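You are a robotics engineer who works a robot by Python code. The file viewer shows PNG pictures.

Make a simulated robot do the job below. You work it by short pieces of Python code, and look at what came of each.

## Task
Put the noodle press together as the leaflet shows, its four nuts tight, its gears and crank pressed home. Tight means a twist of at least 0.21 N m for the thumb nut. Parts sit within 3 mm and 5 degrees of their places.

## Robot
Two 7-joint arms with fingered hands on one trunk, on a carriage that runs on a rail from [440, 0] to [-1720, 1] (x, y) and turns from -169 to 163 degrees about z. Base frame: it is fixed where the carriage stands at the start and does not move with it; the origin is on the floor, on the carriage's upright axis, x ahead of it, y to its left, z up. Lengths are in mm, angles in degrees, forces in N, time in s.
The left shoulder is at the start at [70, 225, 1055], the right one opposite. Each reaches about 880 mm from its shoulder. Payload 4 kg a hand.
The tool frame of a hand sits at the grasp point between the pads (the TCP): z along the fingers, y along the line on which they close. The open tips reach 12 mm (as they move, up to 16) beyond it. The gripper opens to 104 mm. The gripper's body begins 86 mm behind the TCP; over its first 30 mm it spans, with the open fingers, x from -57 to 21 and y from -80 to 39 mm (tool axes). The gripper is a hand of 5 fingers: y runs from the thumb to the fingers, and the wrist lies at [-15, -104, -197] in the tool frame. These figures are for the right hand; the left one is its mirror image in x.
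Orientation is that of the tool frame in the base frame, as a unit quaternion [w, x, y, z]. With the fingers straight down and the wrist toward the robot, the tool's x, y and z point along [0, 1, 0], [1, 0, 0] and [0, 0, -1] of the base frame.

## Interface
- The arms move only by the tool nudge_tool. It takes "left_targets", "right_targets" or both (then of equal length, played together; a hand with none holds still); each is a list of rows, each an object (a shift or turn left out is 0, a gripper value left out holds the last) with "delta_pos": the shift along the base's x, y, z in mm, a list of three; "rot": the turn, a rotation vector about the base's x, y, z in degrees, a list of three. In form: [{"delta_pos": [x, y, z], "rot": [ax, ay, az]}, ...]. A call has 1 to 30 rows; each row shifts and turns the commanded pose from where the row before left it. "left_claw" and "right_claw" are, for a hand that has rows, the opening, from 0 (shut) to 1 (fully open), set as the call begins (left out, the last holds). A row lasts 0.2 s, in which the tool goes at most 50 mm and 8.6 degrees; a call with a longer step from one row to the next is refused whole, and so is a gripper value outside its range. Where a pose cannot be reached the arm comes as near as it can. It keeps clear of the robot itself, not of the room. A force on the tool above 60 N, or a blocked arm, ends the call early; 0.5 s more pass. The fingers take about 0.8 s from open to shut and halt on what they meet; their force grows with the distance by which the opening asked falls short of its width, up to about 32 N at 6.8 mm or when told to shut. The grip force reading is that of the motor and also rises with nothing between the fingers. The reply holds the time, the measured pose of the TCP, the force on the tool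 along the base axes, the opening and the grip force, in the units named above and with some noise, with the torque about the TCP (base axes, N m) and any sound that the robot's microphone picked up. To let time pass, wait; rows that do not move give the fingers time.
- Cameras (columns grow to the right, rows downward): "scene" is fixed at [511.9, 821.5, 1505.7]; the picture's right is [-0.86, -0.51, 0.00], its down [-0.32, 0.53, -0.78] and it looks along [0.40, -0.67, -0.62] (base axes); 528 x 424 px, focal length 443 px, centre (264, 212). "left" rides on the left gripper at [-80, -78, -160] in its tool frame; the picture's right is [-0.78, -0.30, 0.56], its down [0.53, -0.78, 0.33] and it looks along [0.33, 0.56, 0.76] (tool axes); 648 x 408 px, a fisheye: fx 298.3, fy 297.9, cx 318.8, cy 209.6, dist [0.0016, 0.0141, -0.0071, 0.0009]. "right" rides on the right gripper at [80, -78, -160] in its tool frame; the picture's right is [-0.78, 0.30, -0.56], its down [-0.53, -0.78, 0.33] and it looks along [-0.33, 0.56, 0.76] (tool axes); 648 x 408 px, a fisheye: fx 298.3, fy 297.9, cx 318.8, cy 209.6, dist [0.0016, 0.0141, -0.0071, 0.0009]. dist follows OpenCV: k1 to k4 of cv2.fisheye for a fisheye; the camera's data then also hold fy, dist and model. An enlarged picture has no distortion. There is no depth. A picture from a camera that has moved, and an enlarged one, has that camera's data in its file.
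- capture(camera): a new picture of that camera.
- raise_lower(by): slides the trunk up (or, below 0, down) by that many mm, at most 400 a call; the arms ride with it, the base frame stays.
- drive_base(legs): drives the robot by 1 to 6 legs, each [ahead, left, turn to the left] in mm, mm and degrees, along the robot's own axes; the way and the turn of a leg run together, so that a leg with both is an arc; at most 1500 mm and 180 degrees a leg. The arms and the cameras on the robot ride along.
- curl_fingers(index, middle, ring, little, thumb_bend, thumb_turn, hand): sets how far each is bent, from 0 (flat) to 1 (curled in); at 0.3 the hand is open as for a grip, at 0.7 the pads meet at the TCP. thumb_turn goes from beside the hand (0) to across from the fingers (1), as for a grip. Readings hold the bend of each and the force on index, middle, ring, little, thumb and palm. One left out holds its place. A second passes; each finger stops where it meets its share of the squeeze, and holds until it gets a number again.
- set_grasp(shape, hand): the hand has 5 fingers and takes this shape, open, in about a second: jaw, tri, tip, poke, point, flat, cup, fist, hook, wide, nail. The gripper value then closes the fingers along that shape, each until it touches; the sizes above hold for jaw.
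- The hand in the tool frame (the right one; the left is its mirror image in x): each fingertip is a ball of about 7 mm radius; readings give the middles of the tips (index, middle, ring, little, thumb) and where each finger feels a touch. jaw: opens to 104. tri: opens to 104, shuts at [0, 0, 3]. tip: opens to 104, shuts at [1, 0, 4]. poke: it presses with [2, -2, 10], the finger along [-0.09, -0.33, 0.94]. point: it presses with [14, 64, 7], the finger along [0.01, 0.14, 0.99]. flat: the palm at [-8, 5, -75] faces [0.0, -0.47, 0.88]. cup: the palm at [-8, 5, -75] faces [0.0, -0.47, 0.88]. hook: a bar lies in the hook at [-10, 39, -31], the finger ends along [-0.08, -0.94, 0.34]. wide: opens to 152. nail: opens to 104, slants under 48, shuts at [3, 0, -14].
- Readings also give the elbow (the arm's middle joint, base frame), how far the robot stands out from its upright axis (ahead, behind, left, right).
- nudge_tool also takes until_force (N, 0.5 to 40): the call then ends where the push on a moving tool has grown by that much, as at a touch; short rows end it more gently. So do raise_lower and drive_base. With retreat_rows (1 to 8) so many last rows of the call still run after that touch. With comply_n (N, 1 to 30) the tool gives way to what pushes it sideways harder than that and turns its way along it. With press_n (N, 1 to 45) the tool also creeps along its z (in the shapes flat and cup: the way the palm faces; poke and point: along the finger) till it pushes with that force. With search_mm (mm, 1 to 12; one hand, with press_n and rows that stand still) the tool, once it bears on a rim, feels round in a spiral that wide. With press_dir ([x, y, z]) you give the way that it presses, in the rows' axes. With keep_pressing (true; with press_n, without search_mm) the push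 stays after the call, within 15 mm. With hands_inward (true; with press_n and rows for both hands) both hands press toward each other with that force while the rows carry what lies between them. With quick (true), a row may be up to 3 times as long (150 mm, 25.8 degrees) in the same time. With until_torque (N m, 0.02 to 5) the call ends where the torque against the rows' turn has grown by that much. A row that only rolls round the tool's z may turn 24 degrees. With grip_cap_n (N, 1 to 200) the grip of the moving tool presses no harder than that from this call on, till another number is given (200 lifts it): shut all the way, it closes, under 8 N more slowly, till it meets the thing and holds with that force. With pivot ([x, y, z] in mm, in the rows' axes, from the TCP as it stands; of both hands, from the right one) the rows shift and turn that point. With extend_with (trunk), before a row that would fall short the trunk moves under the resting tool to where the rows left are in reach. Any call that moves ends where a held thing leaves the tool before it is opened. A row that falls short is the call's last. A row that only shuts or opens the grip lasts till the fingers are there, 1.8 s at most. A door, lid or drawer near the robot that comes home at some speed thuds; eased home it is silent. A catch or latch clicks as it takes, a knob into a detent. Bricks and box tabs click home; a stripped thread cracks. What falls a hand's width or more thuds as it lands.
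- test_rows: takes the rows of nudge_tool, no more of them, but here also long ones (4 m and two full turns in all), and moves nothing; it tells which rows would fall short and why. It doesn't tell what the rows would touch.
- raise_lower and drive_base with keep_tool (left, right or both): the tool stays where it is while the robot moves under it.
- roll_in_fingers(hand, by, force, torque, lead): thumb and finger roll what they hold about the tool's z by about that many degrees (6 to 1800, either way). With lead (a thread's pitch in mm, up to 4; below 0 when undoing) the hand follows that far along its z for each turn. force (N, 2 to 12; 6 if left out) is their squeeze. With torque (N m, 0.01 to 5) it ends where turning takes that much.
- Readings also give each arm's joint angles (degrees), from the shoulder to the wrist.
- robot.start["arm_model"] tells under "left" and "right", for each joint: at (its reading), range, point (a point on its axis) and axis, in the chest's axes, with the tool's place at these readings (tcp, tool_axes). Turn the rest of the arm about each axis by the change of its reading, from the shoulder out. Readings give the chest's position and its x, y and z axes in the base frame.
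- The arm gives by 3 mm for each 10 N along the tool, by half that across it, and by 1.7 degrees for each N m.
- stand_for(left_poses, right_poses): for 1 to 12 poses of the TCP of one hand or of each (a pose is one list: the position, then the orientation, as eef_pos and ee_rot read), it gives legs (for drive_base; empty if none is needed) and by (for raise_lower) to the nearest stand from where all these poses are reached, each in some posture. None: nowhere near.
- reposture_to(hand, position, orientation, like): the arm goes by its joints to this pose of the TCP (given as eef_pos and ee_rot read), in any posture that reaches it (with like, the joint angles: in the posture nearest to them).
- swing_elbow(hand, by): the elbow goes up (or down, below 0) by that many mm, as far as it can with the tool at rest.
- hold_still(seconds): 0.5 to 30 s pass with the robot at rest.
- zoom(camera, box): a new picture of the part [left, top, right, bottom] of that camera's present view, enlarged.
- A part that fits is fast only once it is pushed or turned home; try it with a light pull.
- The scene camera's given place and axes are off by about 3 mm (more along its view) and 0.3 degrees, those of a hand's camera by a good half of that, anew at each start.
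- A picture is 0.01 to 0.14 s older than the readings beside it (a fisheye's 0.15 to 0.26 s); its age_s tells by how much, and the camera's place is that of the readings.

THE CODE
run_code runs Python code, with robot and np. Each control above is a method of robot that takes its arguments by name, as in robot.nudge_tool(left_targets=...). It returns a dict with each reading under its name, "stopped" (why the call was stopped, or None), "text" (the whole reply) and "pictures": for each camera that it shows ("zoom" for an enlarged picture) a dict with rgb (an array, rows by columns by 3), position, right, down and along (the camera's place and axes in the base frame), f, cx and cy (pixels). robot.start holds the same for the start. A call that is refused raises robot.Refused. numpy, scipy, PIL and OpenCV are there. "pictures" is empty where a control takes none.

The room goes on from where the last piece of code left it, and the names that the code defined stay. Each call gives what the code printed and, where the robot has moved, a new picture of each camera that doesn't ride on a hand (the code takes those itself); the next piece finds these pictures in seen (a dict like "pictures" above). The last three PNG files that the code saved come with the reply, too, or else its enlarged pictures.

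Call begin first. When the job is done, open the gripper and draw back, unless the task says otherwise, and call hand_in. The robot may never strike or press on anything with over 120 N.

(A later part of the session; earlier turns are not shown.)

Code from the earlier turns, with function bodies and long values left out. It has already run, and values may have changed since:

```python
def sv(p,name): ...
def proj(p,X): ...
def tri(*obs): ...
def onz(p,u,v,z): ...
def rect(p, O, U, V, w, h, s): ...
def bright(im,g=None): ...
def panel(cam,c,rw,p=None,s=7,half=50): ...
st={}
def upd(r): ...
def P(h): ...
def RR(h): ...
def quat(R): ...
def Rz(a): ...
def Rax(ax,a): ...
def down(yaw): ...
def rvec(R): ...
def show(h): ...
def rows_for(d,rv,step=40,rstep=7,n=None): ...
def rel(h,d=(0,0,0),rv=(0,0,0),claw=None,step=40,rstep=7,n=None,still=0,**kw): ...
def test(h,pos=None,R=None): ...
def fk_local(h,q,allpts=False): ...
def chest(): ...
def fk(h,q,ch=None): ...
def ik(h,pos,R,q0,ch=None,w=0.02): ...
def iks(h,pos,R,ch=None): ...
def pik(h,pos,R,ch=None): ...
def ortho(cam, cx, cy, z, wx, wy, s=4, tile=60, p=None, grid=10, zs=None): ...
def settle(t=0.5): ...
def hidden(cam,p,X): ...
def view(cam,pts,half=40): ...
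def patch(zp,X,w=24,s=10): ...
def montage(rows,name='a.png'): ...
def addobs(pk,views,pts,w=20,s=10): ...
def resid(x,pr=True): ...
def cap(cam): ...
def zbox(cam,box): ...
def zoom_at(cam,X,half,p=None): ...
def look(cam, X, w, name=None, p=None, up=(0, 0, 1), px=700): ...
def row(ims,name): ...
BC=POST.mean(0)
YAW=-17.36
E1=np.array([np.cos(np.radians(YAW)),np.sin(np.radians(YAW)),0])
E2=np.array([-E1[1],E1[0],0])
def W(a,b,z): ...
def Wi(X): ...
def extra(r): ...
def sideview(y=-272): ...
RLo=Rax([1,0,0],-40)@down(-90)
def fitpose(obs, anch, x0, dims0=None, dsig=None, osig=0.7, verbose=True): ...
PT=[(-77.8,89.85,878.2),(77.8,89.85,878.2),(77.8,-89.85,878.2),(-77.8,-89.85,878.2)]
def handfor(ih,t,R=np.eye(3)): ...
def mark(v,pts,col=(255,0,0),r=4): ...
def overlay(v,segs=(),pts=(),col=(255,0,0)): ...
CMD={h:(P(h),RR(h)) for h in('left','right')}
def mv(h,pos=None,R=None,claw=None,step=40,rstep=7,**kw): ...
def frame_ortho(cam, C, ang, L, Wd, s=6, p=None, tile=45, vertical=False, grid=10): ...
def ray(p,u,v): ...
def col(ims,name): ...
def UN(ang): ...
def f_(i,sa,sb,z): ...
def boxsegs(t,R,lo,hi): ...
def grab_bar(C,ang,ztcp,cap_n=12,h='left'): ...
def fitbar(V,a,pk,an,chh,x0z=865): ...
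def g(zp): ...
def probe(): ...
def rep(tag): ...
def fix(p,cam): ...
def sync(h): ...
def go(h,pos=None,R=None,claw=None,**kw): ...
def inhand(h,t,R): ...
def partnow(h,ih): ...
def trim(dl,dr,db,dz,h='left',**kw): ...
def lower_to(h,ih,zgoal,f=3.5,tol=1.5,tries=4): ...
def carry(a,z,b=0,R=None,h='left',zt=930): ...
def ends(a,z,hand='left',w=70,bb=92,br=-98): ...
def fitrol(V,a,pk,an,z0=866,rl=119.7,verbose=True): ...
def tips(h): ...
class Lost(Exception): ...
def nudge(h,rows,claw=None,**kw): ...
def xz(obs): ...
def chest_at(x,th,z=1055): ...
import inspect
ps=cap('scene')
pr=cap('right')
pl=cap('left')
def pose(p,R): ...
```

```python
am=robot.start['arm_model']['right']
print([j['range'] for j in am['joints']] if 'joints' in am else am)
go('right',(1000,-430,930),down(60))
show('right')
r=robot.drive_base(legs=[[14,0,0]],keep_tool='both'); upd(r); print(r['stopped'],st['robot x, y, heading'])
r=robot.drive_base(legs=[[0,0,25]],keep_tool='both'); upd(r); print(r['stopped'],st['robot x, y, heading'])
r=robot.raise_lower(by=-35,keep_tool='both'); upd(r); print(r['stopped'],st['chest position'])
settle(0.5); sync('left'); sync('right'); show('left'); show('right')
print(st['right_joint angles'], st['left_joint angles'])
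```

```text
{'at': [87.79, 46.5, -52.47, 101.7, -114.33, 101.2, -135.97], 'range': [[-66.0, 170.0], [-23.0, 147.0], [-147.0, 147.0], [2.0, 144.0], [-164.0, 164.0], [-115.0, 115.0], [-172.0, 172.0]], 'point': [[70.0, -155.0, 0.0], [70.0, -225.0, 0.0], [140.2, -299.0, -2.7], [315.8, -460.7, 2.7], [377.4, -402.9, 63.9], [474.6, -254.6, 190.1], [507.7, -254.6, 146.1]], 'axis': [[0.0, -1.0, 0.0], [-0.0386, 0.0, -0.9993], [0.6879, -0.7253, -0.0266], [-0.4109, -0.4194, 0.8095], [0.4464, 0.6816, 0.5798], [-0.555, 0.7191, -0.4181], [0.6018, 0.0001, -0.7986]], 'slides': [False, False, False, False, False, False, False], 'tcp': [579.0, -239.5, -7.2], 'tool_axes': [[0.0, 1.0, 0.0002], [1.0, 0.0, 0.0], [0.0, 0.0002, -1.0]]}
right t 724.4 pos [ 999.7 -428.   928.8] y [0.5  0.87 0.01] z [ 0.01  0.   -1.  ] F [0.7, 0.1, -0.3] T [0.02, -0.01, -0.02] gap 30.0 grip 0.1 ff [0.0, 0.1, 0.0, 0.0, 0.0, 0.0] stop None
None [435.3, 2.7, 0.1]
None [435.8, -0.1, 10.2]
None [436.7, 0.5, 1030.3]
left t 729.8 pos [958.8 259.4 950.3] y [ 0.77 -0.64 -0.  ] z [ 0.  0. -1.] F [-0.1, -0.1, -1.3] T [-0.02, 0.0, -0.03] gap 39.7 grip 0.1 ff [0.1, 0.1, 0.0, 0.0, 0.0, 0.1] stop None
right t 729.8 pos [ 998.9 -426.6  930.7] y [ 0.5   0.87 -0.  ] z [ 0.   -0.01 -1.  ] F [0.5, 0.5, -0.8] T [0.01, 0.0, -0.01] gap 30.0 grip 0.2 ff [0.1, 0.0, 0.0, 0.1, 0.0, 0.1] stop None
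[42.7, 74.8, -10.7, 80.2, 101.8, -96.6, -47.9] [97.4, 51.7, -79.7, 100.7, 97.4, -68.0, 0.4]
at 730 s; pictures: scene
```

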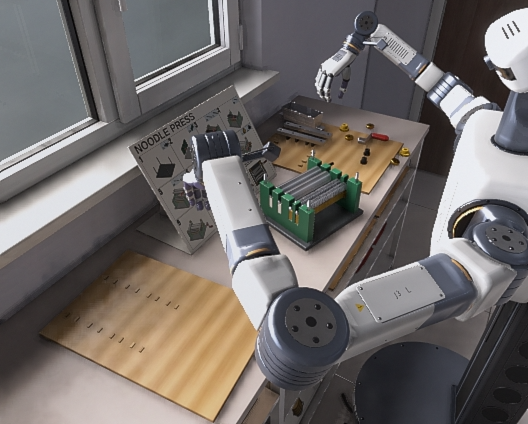

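```python
r=robot.drive_base(legs=[[0,0,15]],keep_tool='both'); upd(r); print(r['text'][:900]); print(st['robot x, y, heading'])
settle(0.5); sync('left'); sync('right'); show('left'); show('right')
print(st['right_joint angles'], st['left_joint angles'])
```

```text
t: 731.0
left_eef_pos: [958.4, 259.7, 950.2]
left_ee_rot: [-0.002, 0.907, 0.421, 0.0]
left_wrist_force: [-0.8, -0.4, -0.8]
left_torque: [0.0, 0.02, -0.01]
left_finger_gap: 39.7
left_grasp_force: 0.1
left_shape: jaw
left_bend: [0.53, 0.54, 0.54, 0.54, 0.56, 1.0]
left_finger forces: [0.0, 0.1, 0.0, 0.0, 0.0, 0.1]
left_fingertips: [[-6.1, 28.9, 4.1], [11.5, 28.2, 3.7], [27.9, 27.9, 0.4], [41.2, 30.0, -11.7], [0.5, -28.5, 2.8]]
left_joint angles: [97.0, 47.3, -79.4, 98.2, 97.6, -68.1, -0.9]
left_elbow: [639.5, 521.2, 1062.2]
right_eef_pos: [999.0, -427.1, 929.6]
right_ee_rot: [0.001, 0.258, 0.966, -0.003]
right_wrist_force: [-0.8, 0.1, 0.9]
right_torque: [0.01, 0.02, 0.01]
right_finger_gap: 30.0
right_grasp_force: 0.1
right_shape: jaw
right_bend: [0.58, 0.58, 0.58, 0.58, 0.59, 1.0]
right_finger forces: [0.1, 0.0, 0.0, 0.0, 0.0, 0.0]
right_fingertips: [[6.3, 23.3, 3.9], [-10.4, 21.5, 3.8], [-
[438.8, 3.5, 12.9]
left t 731.6 pos [958.3 259.8 950.2] y [ 0.76 -0.65 -0.  ] z [-0.  0. -1.] F [-0.1, 0.0, -0.2] T [0.04, 0.01, -0.02] gap 39.7 grip 0.1 ff [0.0, 0.1, 0.0, 0.0, 0.1, 0.0] stop None
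right t 731.6 pos [ 999.1 -427.   929.6] y [ 0.5   0.87 -0.  ] z [-0. -0. -1.] F [-0.1, 0.0, 0.1] T [0.03, 0.0, 0.04] gap 30.0 grip 0.1 ff [0.1, 0.1, 0.0, 0.0, 0.0, 0.0] stop None
[26.3, 83.8, -2.0, 81.6, 109.9, -90.3, -49.8] [97.0, 47.3, -79.4, 98.2, 97.6, -68.0, -0.9]
at 732 s; pictures: scene
```

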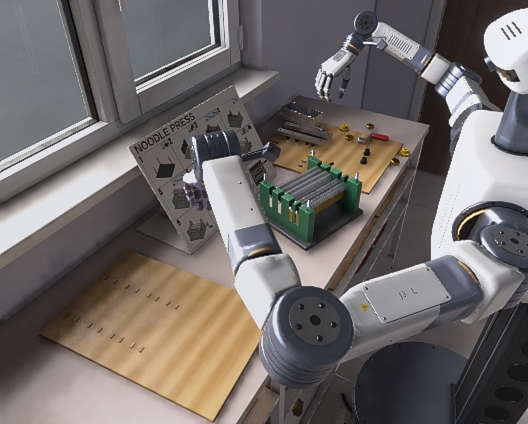

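```python
print(r['text'][900:])
```

```text
27.3, 22.7, 1.1], [-43.3, 25.4, -12.7], [0.5, -23.5, 2.6]]
right_joint angles: [26.2, 83.8, -2.0, 81.6, 109.9, -90.3, -49.8]
right_elbow: [661.8, -525.2, 1004.5]
trunk travel left (down, up): [-525.0, 415.0]
robot x, y, heading: [438.8, 3.5, 12.9]
stands out: [638.0, 2344.0, 657.0, 682.0]
chest position: [436.9, 0.4, 1030.3]
chest axes: [[0.9746, 0.2239, 0.0], [-0.2239, 0.9746, 0.0001], [0.0, -0.0001, 1.0]]
cut short: leg 1
at 732 s; pictures: none, as the robot has not moved
```

```python
r=robot.drive_base(legs=[[0,0,12]]); upd(r); print(r['text'][-330:])
settle(0.5); sync('left'); sync('right'); show('left'); show('right')
print(st['right_joint angles'], st['left_joint angles'])
```

```text
, 83.8, -2.0, 81.6, 109.9, -90.3, -49.8]
right_elbow: [768.8, -464.5, 1005.5]
trunk travel left (down, up): [-525.0, 415.0]
robot x, y, heading: [436.8, -1.7, 25.2]
stands out: [638.0, 2205.0, 1121.0, 682.0]
chest position: [436.9, 0.9, 1030.3]
chest axes: [[0.906, 0.4233, 0.0], [-0.4233, 0.906, -0.0003], [-0.0001, 0.0003, 1.0]]
left t 733.6 pos [892.1 364.9 949.5] y [ 0.88 -0.47 -0.  ] z [-0.  0. -1.] F [-0.4, -0.5, 0.5] T [0.01, 0.03, 0.0] gap 39.7 grip 0.2 ff [0.0, 0.1, 0.0, 0.1, 0.1, 0.1] stop None
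right t 733.6 pos [1076.5 -299.3  930.1] y [ 0.31  0.95 -0.01] z [ 0.   -0.01 -1.  ] F [-0.3, 0.4, 0.2] T [-0.03, 0.0, 0.03] gap 30.0 grip 0.2 ff [0.0, 0.1, 0.0, 0.1, 0.0, 0.0] stop None
[26.3, 83.8, -2.0, 81.6, 109.9, -90.3, -49.8] [97.0, 47.3, -79.4, 98.2, 97.6, -68.0, -0.9]
at 734 s; pictures: scene
```

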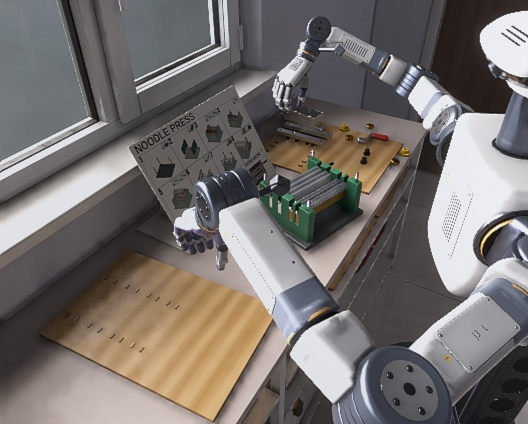

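```python
r=robot.set_grasp(shape='tri',hand='right'); upd(r)
go('right',(1050,-406.7,900),down(90),claw=0.42)
show('right'); print(st['right_fingertips'], st['right_joint angles'])
test('right',(1100,-406.7,775),down(90)); test('right',(1100,-461.6,775),down(90))
go('right',(1100,-406.7,840),down(90))
show('right'); print(st['right_joint angles'],st['chest position'])
p1=cap('right'); sv(p1,'a.png')
im,zs=ortho('right',1100,-440,778,240,170,s=4); im.save('b.png')
```

```text
right t 736.1 pos [1050.1 -406.5  899.9] y [0. 1. 0.] z [ 0.  0. -1.] F [-0.1, 0.5, 1.0] T [-0.02, 0.0, 0.01] gap 43.6 grip 0.0 ff [0.1, 0.0, 0.0, 0.0, 0.0, 0.0] stop None
[[9.6, 28.9, 2.5], [-8.2, 28.7, 5.0], [-24.9, -6.9, -54.6], [-36.5, -7.9, -61.8], [-0.5, -28.7, 3.4]] [12.1, 81.6, 14.6, 64.0, 109.2, -108.2, -81.3]
every row is in reach
right fingertips at the last pose, as now bent (base frame): [[1091.0, -378.0, 772.0], [1108.0, -378.0, 771.0], [1125.0, -414.0, 830.0], [1136.0, -415.0, 837.0], [1100.0, -436.0, 772.0]]
every row is in reach
right fingertips at the last pose, as now bent (base frame): [[1091.0, -433.0, 772.0], [1108.0, -433.0, 771.0], [1125.0, -469.0, 830.0], [1136.0, -470.0, 837.0], [1100.0, -491.0, 772.0]]
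right t 737.2 pos [1099.2 -406.2  838.2] y [0. 1. 0.] z [ 0.  0. -1.] F [-0.1, 0.2, 0.0] T [-0.04, -0.04, 0.01] gap 43.6 grip 0.1 ff [0.0, 0.0, 0.0, 0.1, 0.0, 0.0] stop None
[44.7, 71.7, -11.8, 47.6, 95.0, -109.3, -90.9] [436.0, -0.0, 1031.6]
at 737 s; pictures: scene, a.png, b.png
```

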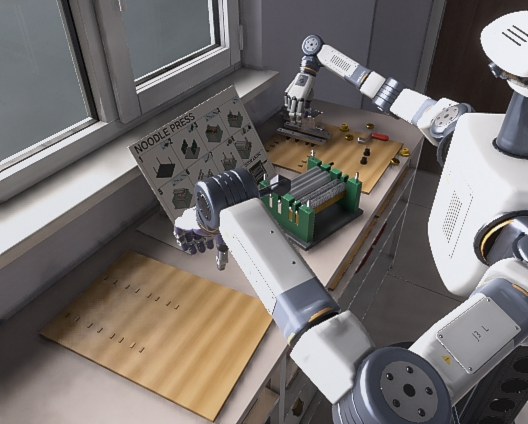

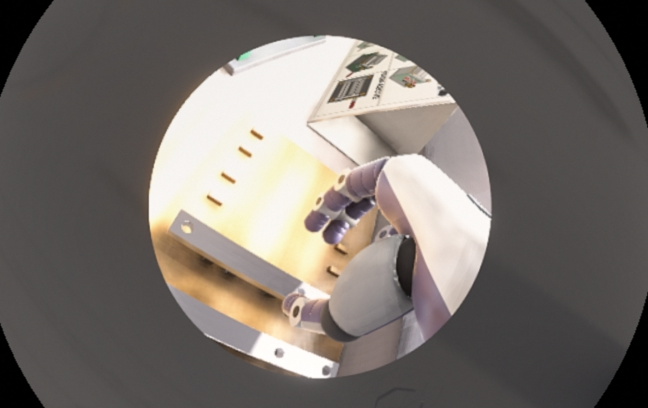

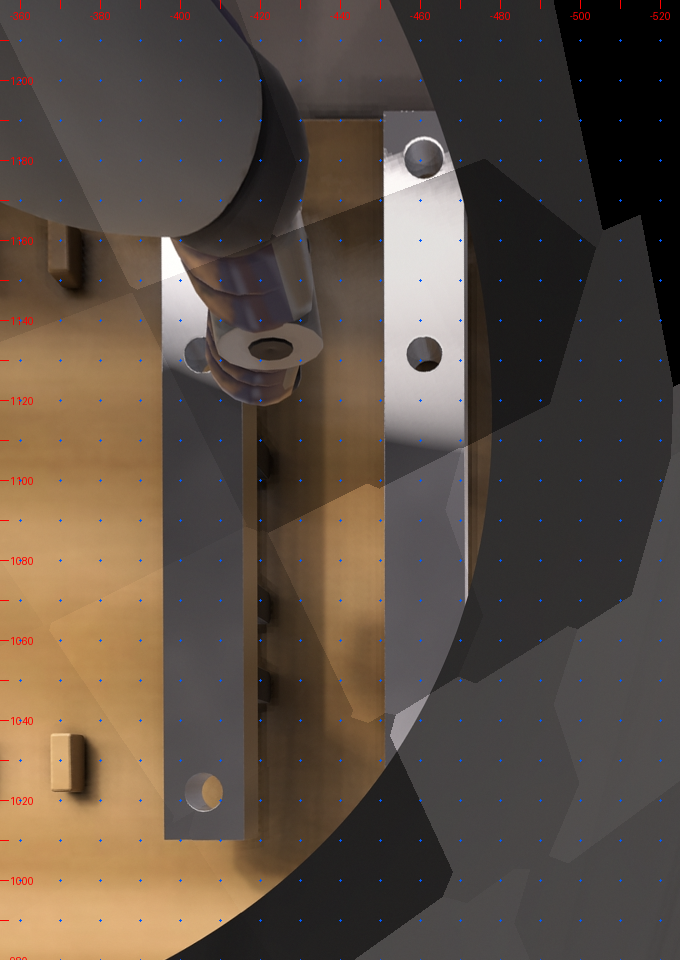

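```python
mv('right',(1100,-406.6,795),down(90),step=20)
r=mv('right',(1100,-406.6,777.5),down(90),step=5,until_force=4)
rel('right',still=2); show('right'); print(st['right_joint angles'])
p2=cap('right'); sv(p2,'a.png')
v=look('right',(1100,-406.6,775),120,'b.png')
```

```text
right t 740.1 pos [1100.4 -406.8  777.4] y [0. 1. 0.] z [ 0.  0. -1.] F [0.8, 0.2, -0.5] T [-0.01, 0.0, -0.01] gap 43.6 grip 0.1 ff [0.0, 0.0, 0.0, 0.1, 0.1, 0.0] stop None
[35.4, 69.9, -9.6, 46.6, 96.4, -103.2, -95.4]
at 740 s; pictures: scene, a.png, b.png
```

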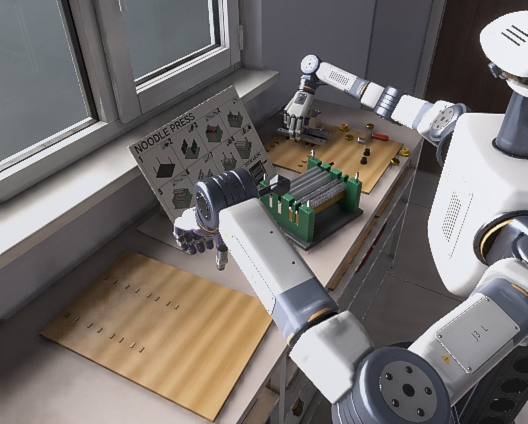

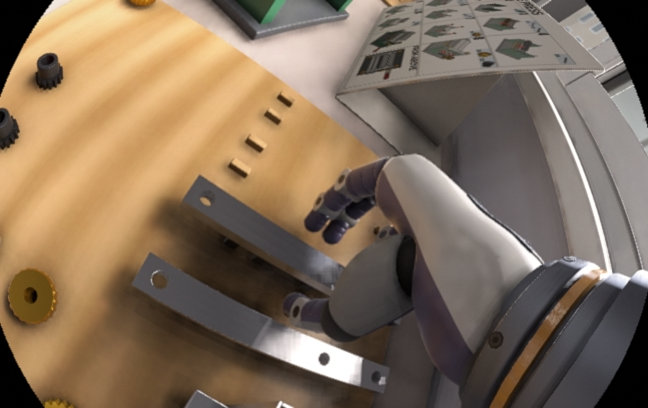

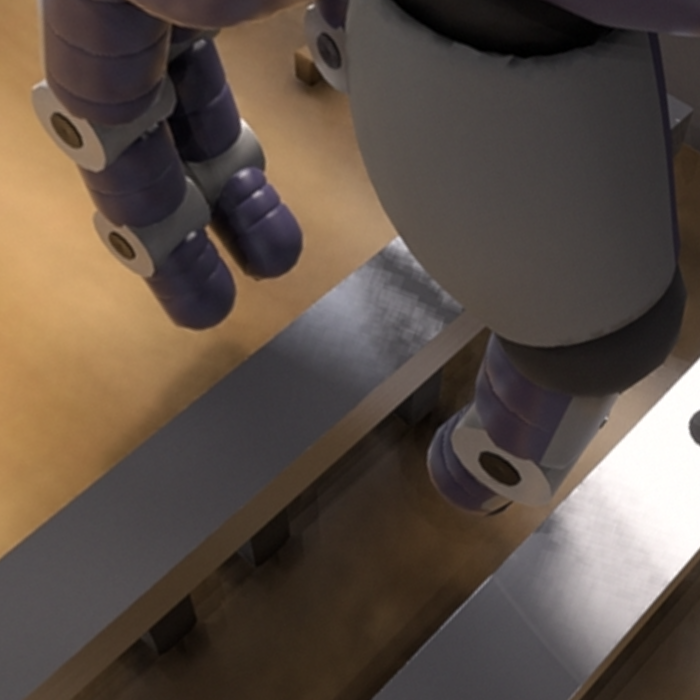

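```python
im,zs=ortho('right',1100,-435,780,220,110,s=5); im.save('a.png')
print(zs[0]['position'] if isinstance(zs,list) else type(zs))
```

```text
[1018.7 -484.2  938.9]
at 740 s; pictures: a.png
```

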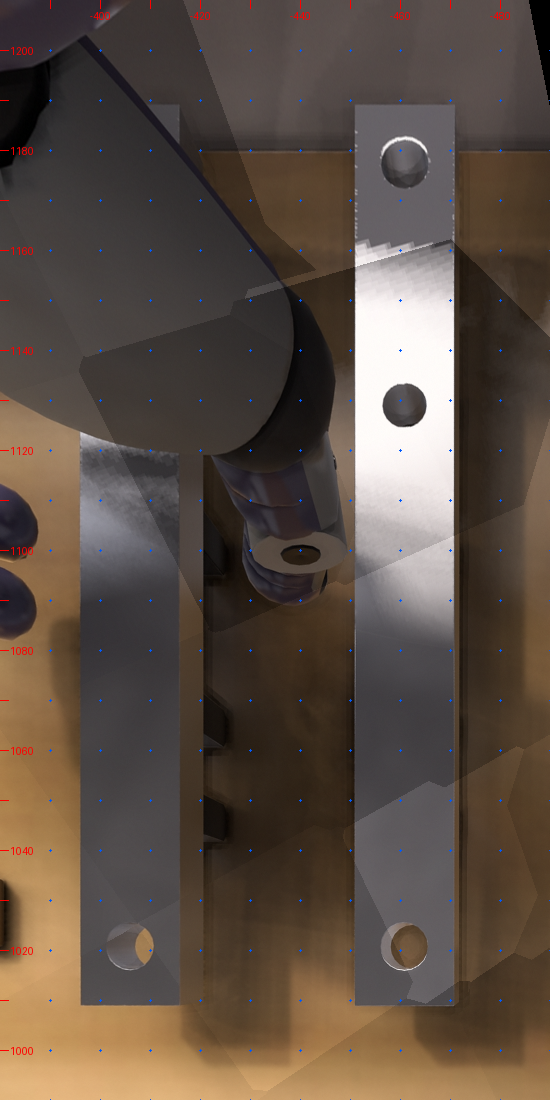

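```python
r=rel('right',still=6,claw=0.0,grip_cap_n=14); show('right'); print(st['right_fingertips'])
r=rel('right',(0,0,12),step=4,still=2); show('right'); print(st['right_fingertips'])
r=rel('right',(0,0,38),step=10,still=2); show('right'); print(st['right_fingertips'])
p3=cap('right'); sv(p3,'a.png')
v=look('scene',(1100,-406.6,825),300,'b.png')
```

```text
right t 742.9 pos [1100.5 -406.9  776.9] y [0. 1. 0.] z [ 0.  0. -1.] F [-0.5, -0.9, 0.0] T [0.01, 0.04, 0.01] gap 18.5 grip 13.7 ff [5.7, 5.8, 0.1, 0.0, 11.6, 0.0] stop None
[[7.9, 14.9, 3.1], [-8.8, 15.7, 3.0], [-24.8, -6.3, -63.7], [-36.9, -6.2, -70.3], [-0.2, -15.4, 2.0]]
right t 744.1 pos [1100.7 -406.6  789.9] y [0. 1. 0.] z [ 0.  0. -1.] F [-0.2, 0.0, -1.4] T [0.04, 0.02, 0.0] gap 18.5 grip 13.8 ff [5.5, 6.5, 0.0, 0.1, 11.8, 0.0] stop None
[[7.9, 14.9, 3.1], [-8.8, 15.7, 3.0], [-25.0, -4.0, -64.7], [-36.9, -6.2, -70.3], [-0.2, -15.4, 2.0]]
right t 745.4 pos [1101.3 -406.   827.6] y [0. 1. 0.] z [ 0.  0. -1.] F [0.8, 0.6, -0.9] T [-0.01, -0.01, -0.02] gap 18.5 grip 13.9 ff [5.2, 6.7, 0.0, 0.1, 12.2, 0.0] stop None
[[7.9, 14.9, 3.1], [-8.8, 15.7, 3.0], [-25.0, -4.0, -64.7], [-36.9, -6.2, -70.3], [-0.9, -15.0, 1.9]]
at 745 s; pictures: scene, a.png, b.png
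```

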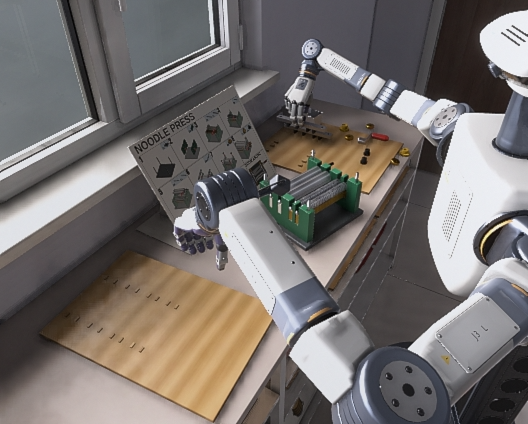

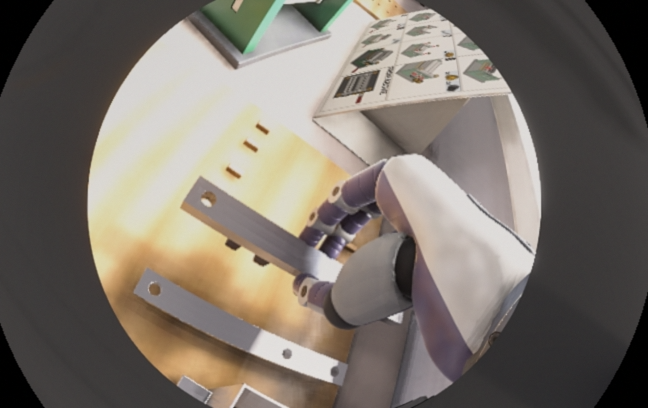

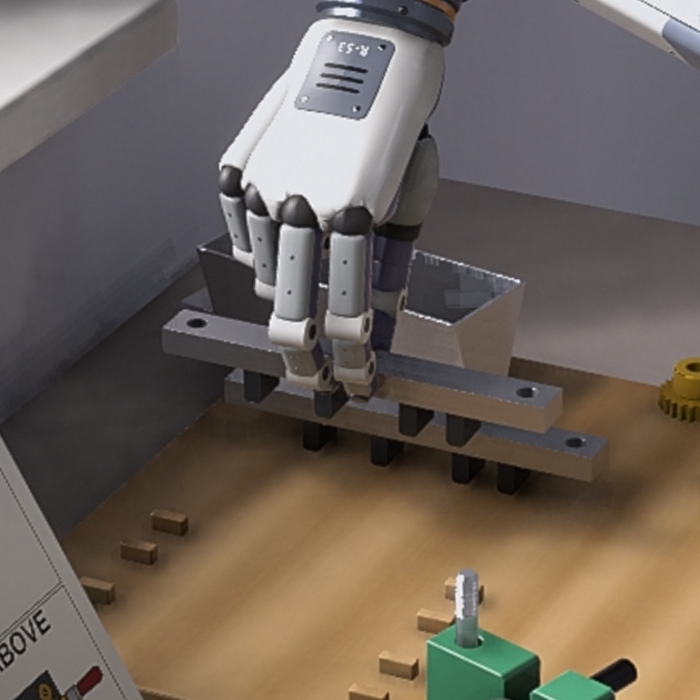

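```python
RC=down(90+YAW)
pik('right',W(0,90,900),RC); print('--'); pik('right',W(0,-90,900),RC); print('--')
pik('left',np.array([1010,220,900.]),RLo); print('--')
RLo2=Rax([1,0,0],-15)@down(-90)
pik('left',np.array([1010,220,930.]),RLo2)
go('right',(1010,-390,930),down(85),step=25,rstep=4); show('right')
test('right',W(0,90,930),RC)
```

```text
[ 58.  60. -38. 126.  83. -82.  11.] margin 18 elbow [ 866. -365.  946.]
    [  79.   67.  -64.  126.  -91.   69. -168.] margin 4 elbow [ 859. -390. 1011.]
    [-23. 133.  21. 126. 122. -25.  -4.] margin 14 elbow [ 799. -350. 1240.]
    [-31. 123.  33. 126. 109. -35.   5.] margin 18 elbow [ 817. -378. 1189.]
--
    [-22.  68.  51. 137. 103. -86. -11.] margin 7 elbow [ 704. -479.  923.]
    [ 40. 120. -39. 137. -51.  44. 147.] margin 7 elbow [ 641. -485. 1162.]
    [ 31. 127. -36. 137. 139. -38. -42.] margin 7 elbow [ 636. -464. 1204.]
    [ 68. 109. -57. 137. 116. -58. -21.] margin 7 elbow [ 656. -506. 1077.]
    [ 28. 129. -35. 137. -37.  36. 134.] margin 7 elbow [ 636. -455. 1219.]
--
    [ 77.   2. -48.  27. 124. -98. -86.] margin 17 elbow [709. 373. 966.]
    [  95.    2. -131.   27. -155.  -93. -104.] margin 9 elbow [ 714.  376. 1044.]
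    [ 84.   5. -80.  27. -24.  93.  88.] margin 22 elbow [707. 388. 996.]
--
    [ 87.   4. -63.  37. 118. -95. -76.] margin 20 elbow [ 712.  381. 1024.]
    [ 110.   -1. -141.   37. -164.  -85.  -99.] margin 0 elbow [ 707.  353. 1133.]
    [ 95.   6. -87.  37. -38.  88.  99.] margin 27 elbow [ 706.  389. 1061.]
right t 747.5 pos [1009.9 -389.5  930. ] y [ 0.09  1.   -0.  ] z [-0. -0. -1.] F [-0.3, 1.0, -1.9] T [-0.01, 0.02, 0.06] gap 18.5 grip 13.6 ff [5.4, 6.6, 0.1, 0.1, 12.1, 0.1] stop None
every row is in reach
right fingertips at the last pose, as now bent (base frame): [[924.0, 35.0, 927.0], [940.0, 30.0, 927.0], [949.0, 7.0, 995.0], [960.0, 1.0, 1000.0], [923.0, 4.0, 928.0]]
at 748 s; pictures: scene
```

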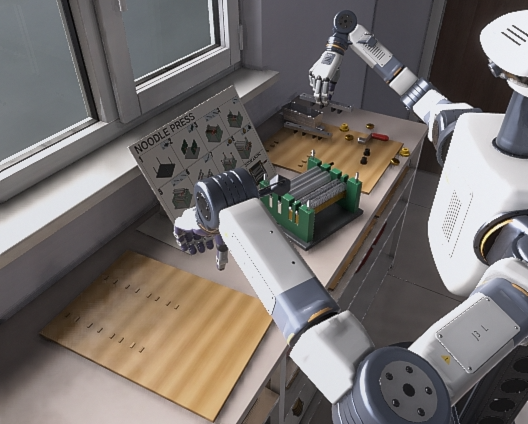

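```python
go('right',(1010,-280,935),down(88),step=25,rstep=4)
r=robot.drive_base(legs=[[0,0,-25]]); upd(r); print(r['stopped'],st['robot x, y, heading'])
settle(0.5); sync('left'); sync('right'); show('left'); show('right')
go('left',(1000,230,930),Rax([1,0,0],-25)@down(-90)); show('left'); print(st['left_joint angles'],st['left_elbow'])
test('right',W(0,90,930),RC)
go('right',W(0,90,930),RC,step=25,rstep=4); show('right'); print(st['right_joint angles'],st['right_elbow'])
sv(cap('left'),'a.png'); sv(cap('right'),'b.png')
```

```text
None [435.2, -0.6, -0.3]
left t 751.5 pos [1003.9  138.1  948.3] y [ 0.6 -0.8 -0. ] z [-0.  0. -1.] F [0.0, 0.5, 0.6] T [-0.01, -0.02, 0.02] gap 39.7 grip 0.1 ff [0.0, 0.0, 0.0, 0.0, 0.1, 0.0] stop None
right t 751.5 pos [ 839.4 -496.2  935.3] y [ 0.45  0.89 -0.  ] z [-0. -0. -1.] F [-0.4, 0.4, -0.5] T [0.0, -0.01, 0.02] gap 16.1 grip 14.0 ff [4.6, 6.9, 0.0, 0.0, 11.5, 0.1] stop None
left t 753.5 pos [1000.8  230.8  931.6] y [-0.01 -0.91  0.42] z [ 0.   -0.42 -0.91] F [0.0, 0.5, -0.1] T [-0.01, 0.0, -0.02] gap 39.7 grip 0.0 ff [0.0, 0.0, 0.0, 0.1, 0.0, 0.0] stop None
[76.7, 54.2, -61.9, 76.6, 136.1, -81.0, -68.2] [716.9, 491.3, 989.0]
every row is in reach
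right fingertips at the last pose, as now bent (base frame): [[924.0, 37.0, 926.0], [939.0, 31.0, 927.0], [950.0, 9.0, 995.0], [961.0, 3.0, 1000.0], [923.0, 6.0, 927.0]]
right t 759.1 pos [926.6  18.3 927.9] y [0.3  0.95 0.  ] z [ 0.  0. -1.] F [-1.2, -0.5, -1.3] T [0.01, -0.02, 0.04] gap 15.7 grip 14.1 ff [5.2, 7.6, 0.1, 0.0, 12.8, 0.0] stop None
[70.9, 19.6, -47.6, 104.1, 77.3, -90.7, 1.0] [817.8, -326.8, 931.2]
at 759 s; pictures: scene, a.png, b.png
```

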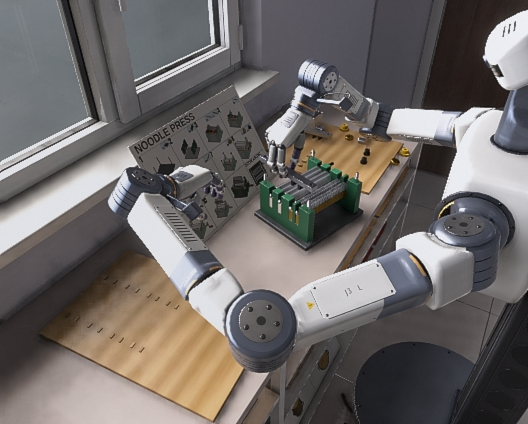

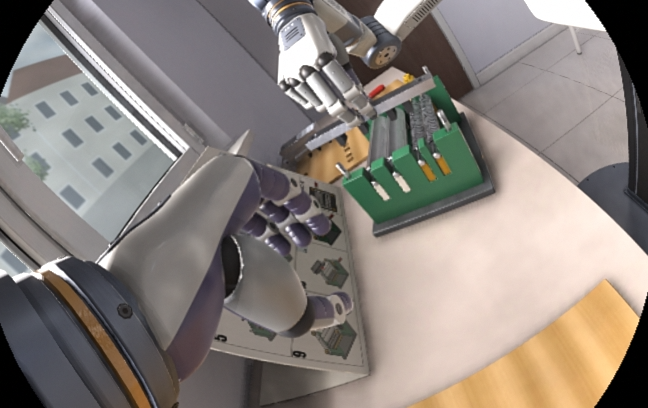

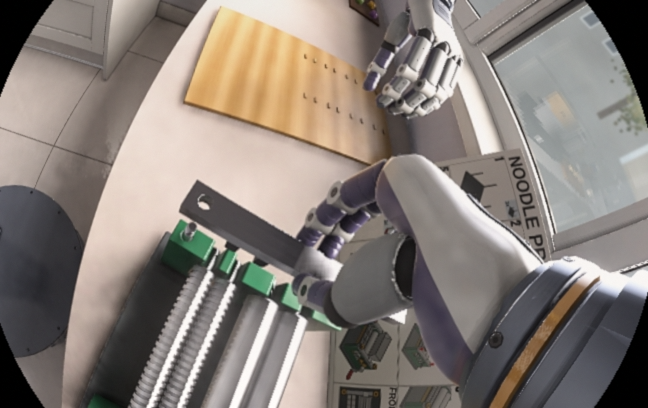

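```python
print(st['right_fingertips'])
va=look('left',W(0,90,900),260,'a.png',px=900)
vb=look('scene',W(0,90,900),260,'b.png',px=800)
vc=look('right',W(-30,90,925),160,'c.png',px=800)
```

```text
[[8.9, 15.6, 4.2], [-8.3, 15.0, 3.2], [-25.0, -4.0, -64.7], [-36.9, -6.2, -70.3], [0.3, -15.0, 3.5]]
at 759 s; pictures: a.png, b.png, c.png
```

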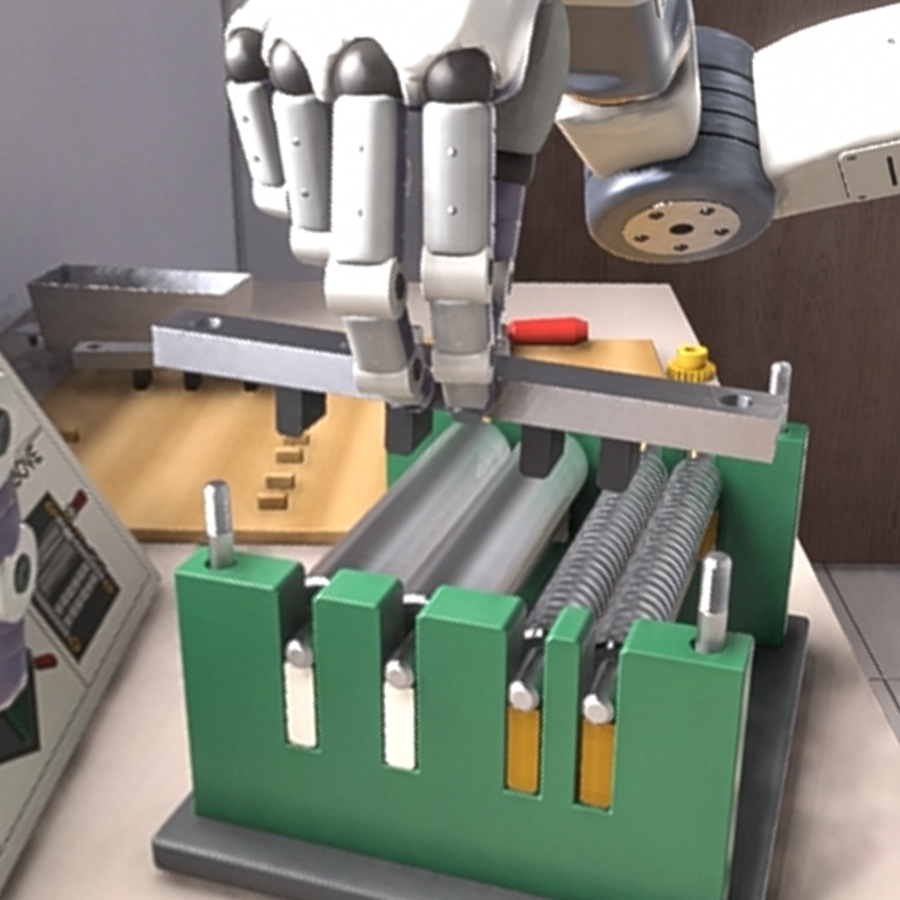

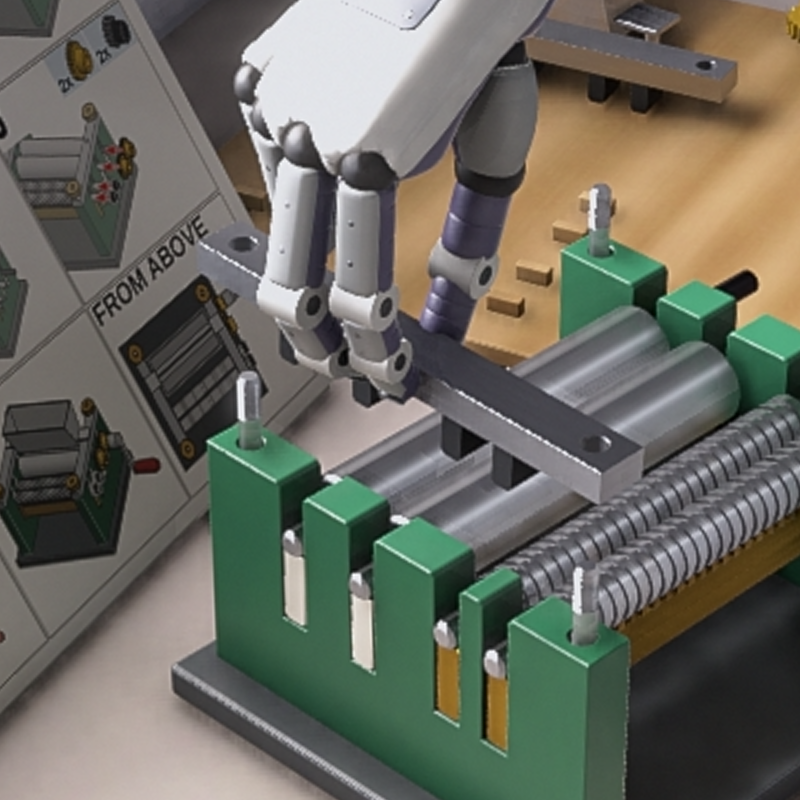

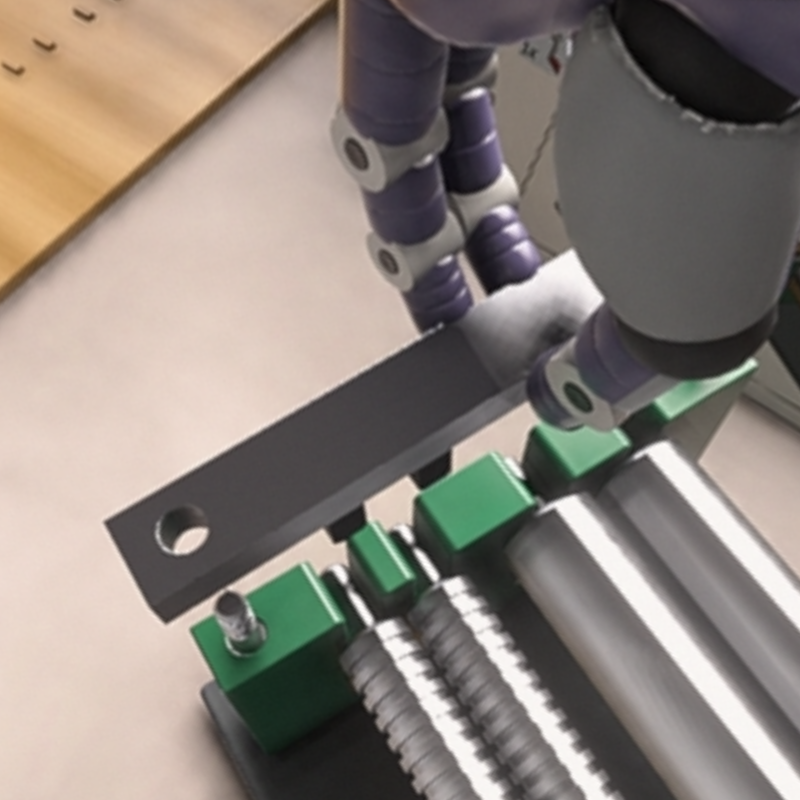

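```python
from scipy.optimize import least_squares
from scipy.spatial.transform import Rotation as Rot
def pj(v,X):
    d=np.asarray(X,float)-np.asarray(v['position'],float)
    z=d@np.asarray(v['along']); return np.array([v['cx']+v['f']*(d@np.asarray(v['right']))/z, v['cy']+v['f']*(d@np.asarray(v['down']))/z]), z/v['f']
def fit2(obs,anch,x0,prior=(30,30,30,5,5,5),verbose=True):
    """obs: (view,u,v,partpoint); anch: (view,u,v,press point); x=(a,b,z,rx,ry,rz) in press frame"""
    views=[]
    for o in list(obs)+list(anch):
        if not any(o[0] is w for w in views): views.append(o[0])
    idx=lambda v:[i for i,w in enumerate(views) if w is v][0]
    x0=np.array(x0,float)
    def res(x,det=False):
        Rm=Rot.from_rotvec(np.radians(x[3:6])).as_matrix(); out=[]
        for (v,u,w,p) in obs:
            q,s=pj(v,W(*(x[:3]+Rm@np.array(p,float)))); i=idx(v)
            out+=list(((q-np.array([u,w]))*s+x[6+2*i:8+2*i])/0.4)
        for (v,u,w,p) in anch:
            q,s=pj(v,W(*p)); i=idx(v)
            out+=list(((q-np.array([u,w]))*s+x[6+2*i:8+2*i])/0.4)
        if det: return np.array(out)*0.4
        out+=list(x[6:]/4.0); out+=list((x[:6]-x0)/np.array(prior))
        return np.array(out)
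    s=least_squares(res,np.r_[x0,np.zeros(2*len(views))])
    C=np.linalg.inv(s.jac.T@s.jac)
    if verbose:
        print('pose',s.x[:6].round(2),'sd',np.sqrt(np.diag(C))[:6].round(2)); print('shifts',s.x[6:].round(1)); print('res',res(s.x,True).round(1))
    return s.x[:6]
HF=(77.8,0,0); HN=(-77.8,0,0)
x=fit2([(va,208,323,HF),(va,736,400,HN),(vb,242,243,HF),(vb,596,443,HN),(vc,183,531,HN)],
       [(va,216,484,PT[1]),(va,716,558,PT[0]),(vb,248,376,PT[1]),(vb,584,571,PT[0]),(vc,232,606,PT[0])],(0,90,932,0,0,0))
```

```text
pose [ -1.68  90.42 928.98  -0.    -2.44   0.75] sd [0.32 0.42 0.34 5.   0.19 0.26]
shifts [0.5 0.8 3.  4.4 1.5 1.4]
res [-0.5 -0.4  0.3 -0.7  0.4  0.4 -0.4  0.6  0.2  0.2 -0.   0.8  0.2  0.2 -0.3  0.   0.3 -1.1 -0.2 -0.3]
at 759 s; pictures: none, as the robot has not moved
```

```python
RP=Rz(YAW)
def Tpart(x):
    return W(*x[:3]), RP@Rot.from_rotvec(np.radians(x[3:6])).as_matrix()
def corr(h,x,goal):
    t0,R0=Tpart(np.array(x,float)); t1,R1=Tpart(np.array(goal,float))
    p,R=CMD[h] if not isinstance(CMD[h],dict) else (CMD[h]['p'],CMD[h]['R'])
    dR=R1@R0.T
    return t1+dR@(np.array(p)-t0), dR@R
print(CMD['right'])
p_,R_=corr('right',x,(0,89.85,894.2,0,0,0)); print(p_,R_[:,2])
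go('right',p_+np.array([0,0,20]),R_,step=10,rstep=2)
go('right',p_,R_,step=5,until_force=3); show('right'); print(st['right_elbow'])
va=look('left',W(0,90,880),220,'a.png',px=1000)
vb=look('scene',W(0,90,880),220,'b.png',px=900)
vc=look('right',W(-70,90,880),70,'c.png',px=600)
```

```text
(array([926.99,  18.63, 928.95]), array([[-0.95,  0.3 ,  0.  ],
       [ 0.3 ,  0.95,  0.  ],
       [ 0.  ,  0.  , -1.  ]]))
[928.4   17.56 894.11] [-0.04  0.01 -1.  ]
right t 761.5 pos [927.5  16.9 892.2] y [ 0.31  0.95 -0.  ] z [-0.04  0.01 -1.  ] F [-0.1, 1.2, -1.9] T [0.02, 0.0, 0.0] gap 16.8 grip 13.7 ff [5.5, 7.2, 0.0, 0.0, 12.4, 0.0] stop None
[807.8, -330.2, 906.5]
at 762 s; pictures: scene, a.png, b.png, c.png
```

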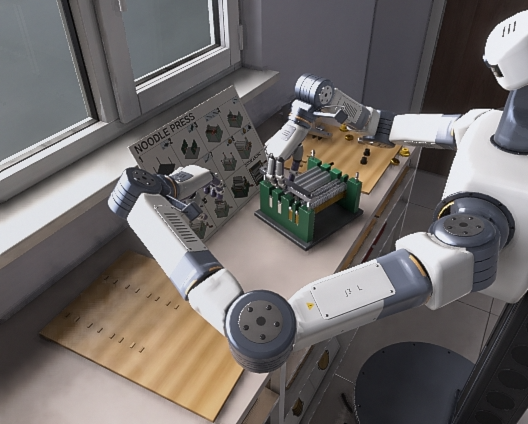

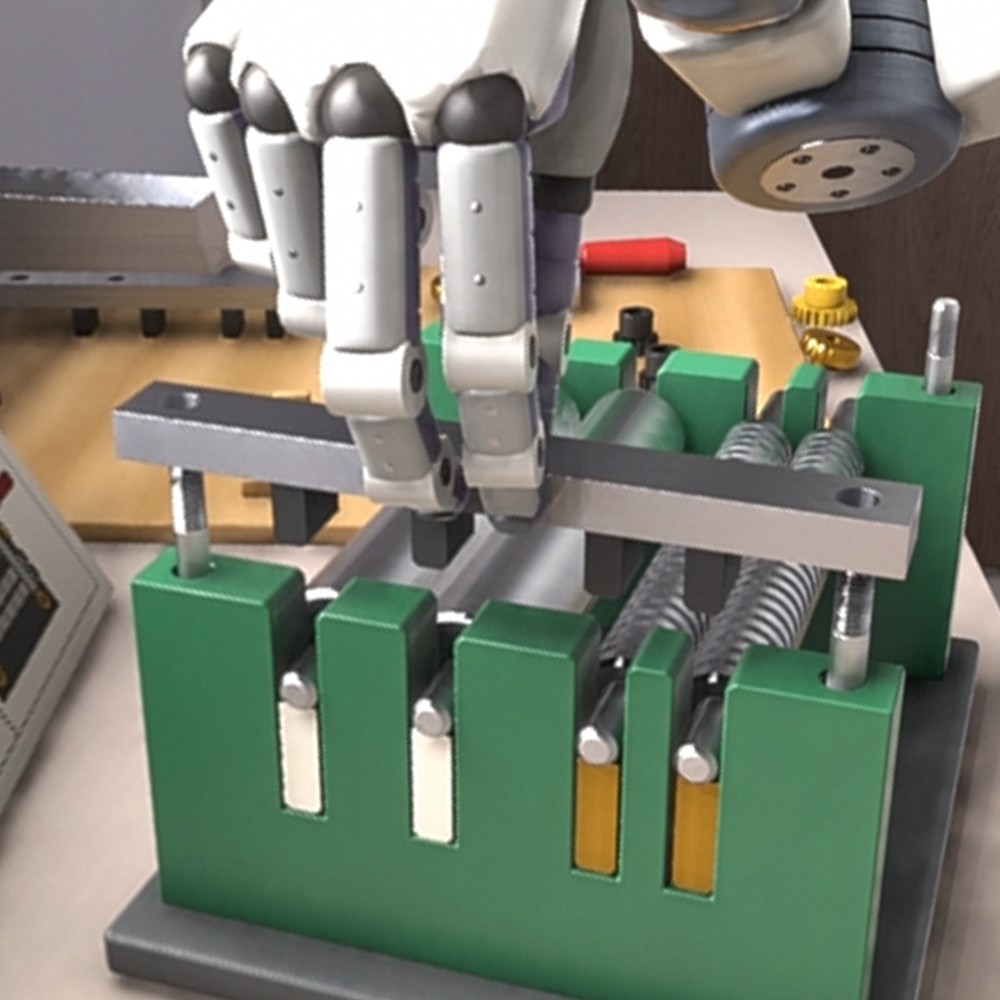

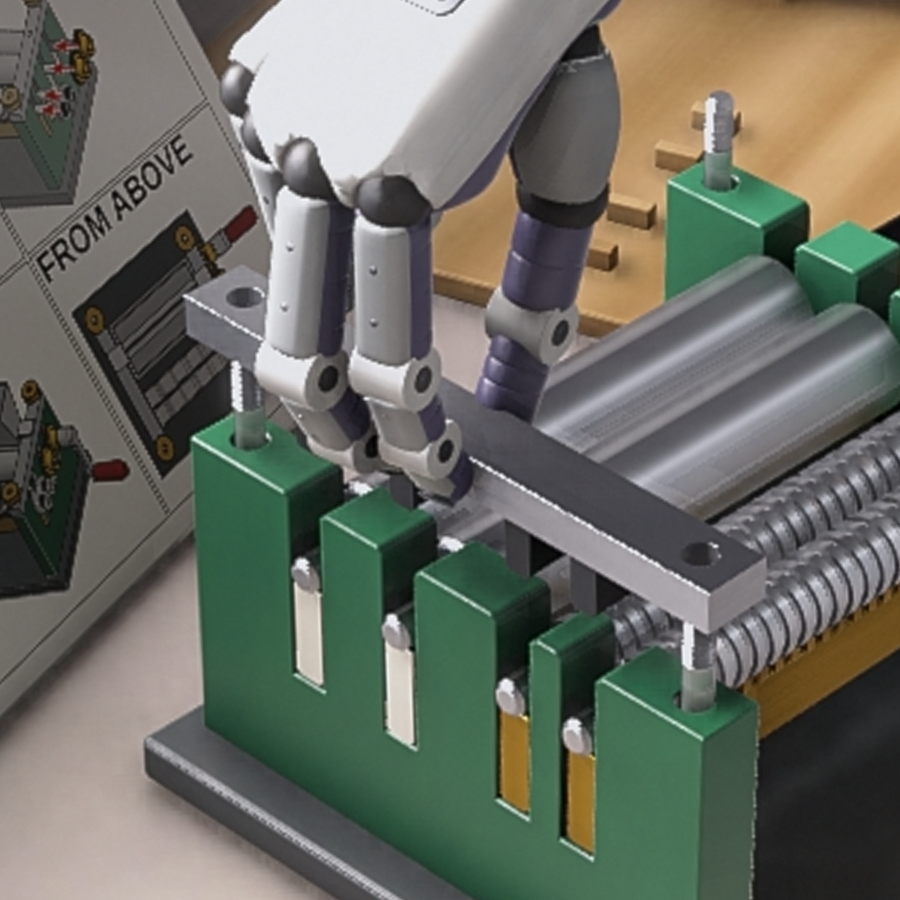

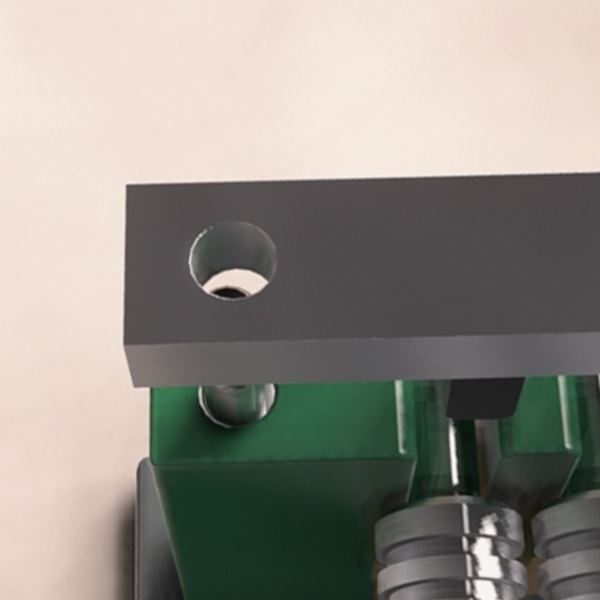

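```python
PB=[(p[0],p[1],850) for p in PT]
x=fit2([(va,181,401,HF),(va,857,497,HN),(vb,245,296,HF),(vb,700,552,HN),(vc,233,260,HN)],
       [(va,194,571,PB[1]),(va,847,682,PB[0]),(vb,250,441,PB[1]),(vb,696,702,PB[0]),(vc,238,393,PB[0])],(0,90,894,0,0,0))
```

```text
pose [  1.16  88.8  893.13  -0.    -0.26  -0.27] sd [0.32 0.42 0.36 5.   0.19 0.23]
shifts [ 0.5  0.9  3.4  4.3 -0.5 -0.1]
res [-0.2  0.2  0.2 -0.2  0.2 -0.2  0.   0.3  0.1 -0.   0.3  0.5 -0.2 -0.5 -0.3 -0.1  0.  -0.1 -0.1  0. ]
at 762 s; pictures: none, as the robot has not moved
```

```python
p_,R_=corr('right',x,(0.15,89.8,893.0,0,-0.26,0))
go('right',p_,R_)
z0=CMD['right'][0][2]
r=rel('right',(0,0,-12),step=1.5,until_force=3); show('right'); print(r['stopped'],CMD['right'][0][2]-z0)
rel('right',still=3); show('right'); print(st['right_mean force'])
va=look('left',W(0,90,870),220,'a.png',px=1000)
vc=look('right',W(-70,90,875),70,'c.png',px=600)
```

```text
right t 764.2 pos [928.   19.4 882.2] y [ 0.31  0.95 -0.  ] z [-0.04  0.01 -1.  ] F [-0.6, -0.3, -1.6] T [-0.03, -0.01, 0.04] gap 17.5 grip 14.3 ff [5.4, 6.7, 0.0, 0.0, 12.2, 0.0] stop None
None -11.8594743208007
right t 765.1 pos [928.   19.3 882.2] y [ 0.31  0.95 -0.  ] z [-0.04  0.01 -1.  ] F [-1.1, 0.2, -1.1] T [0.01, 0.0, 0.02] gap 16.7 grip 14.1 ff [4.9, 6.4, 0.1, 0.1, 11.4, 0.0] stop None
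[-0.15, -0.19, -1.03]
at 765 s; pictures: scene, a.png, c.png
```

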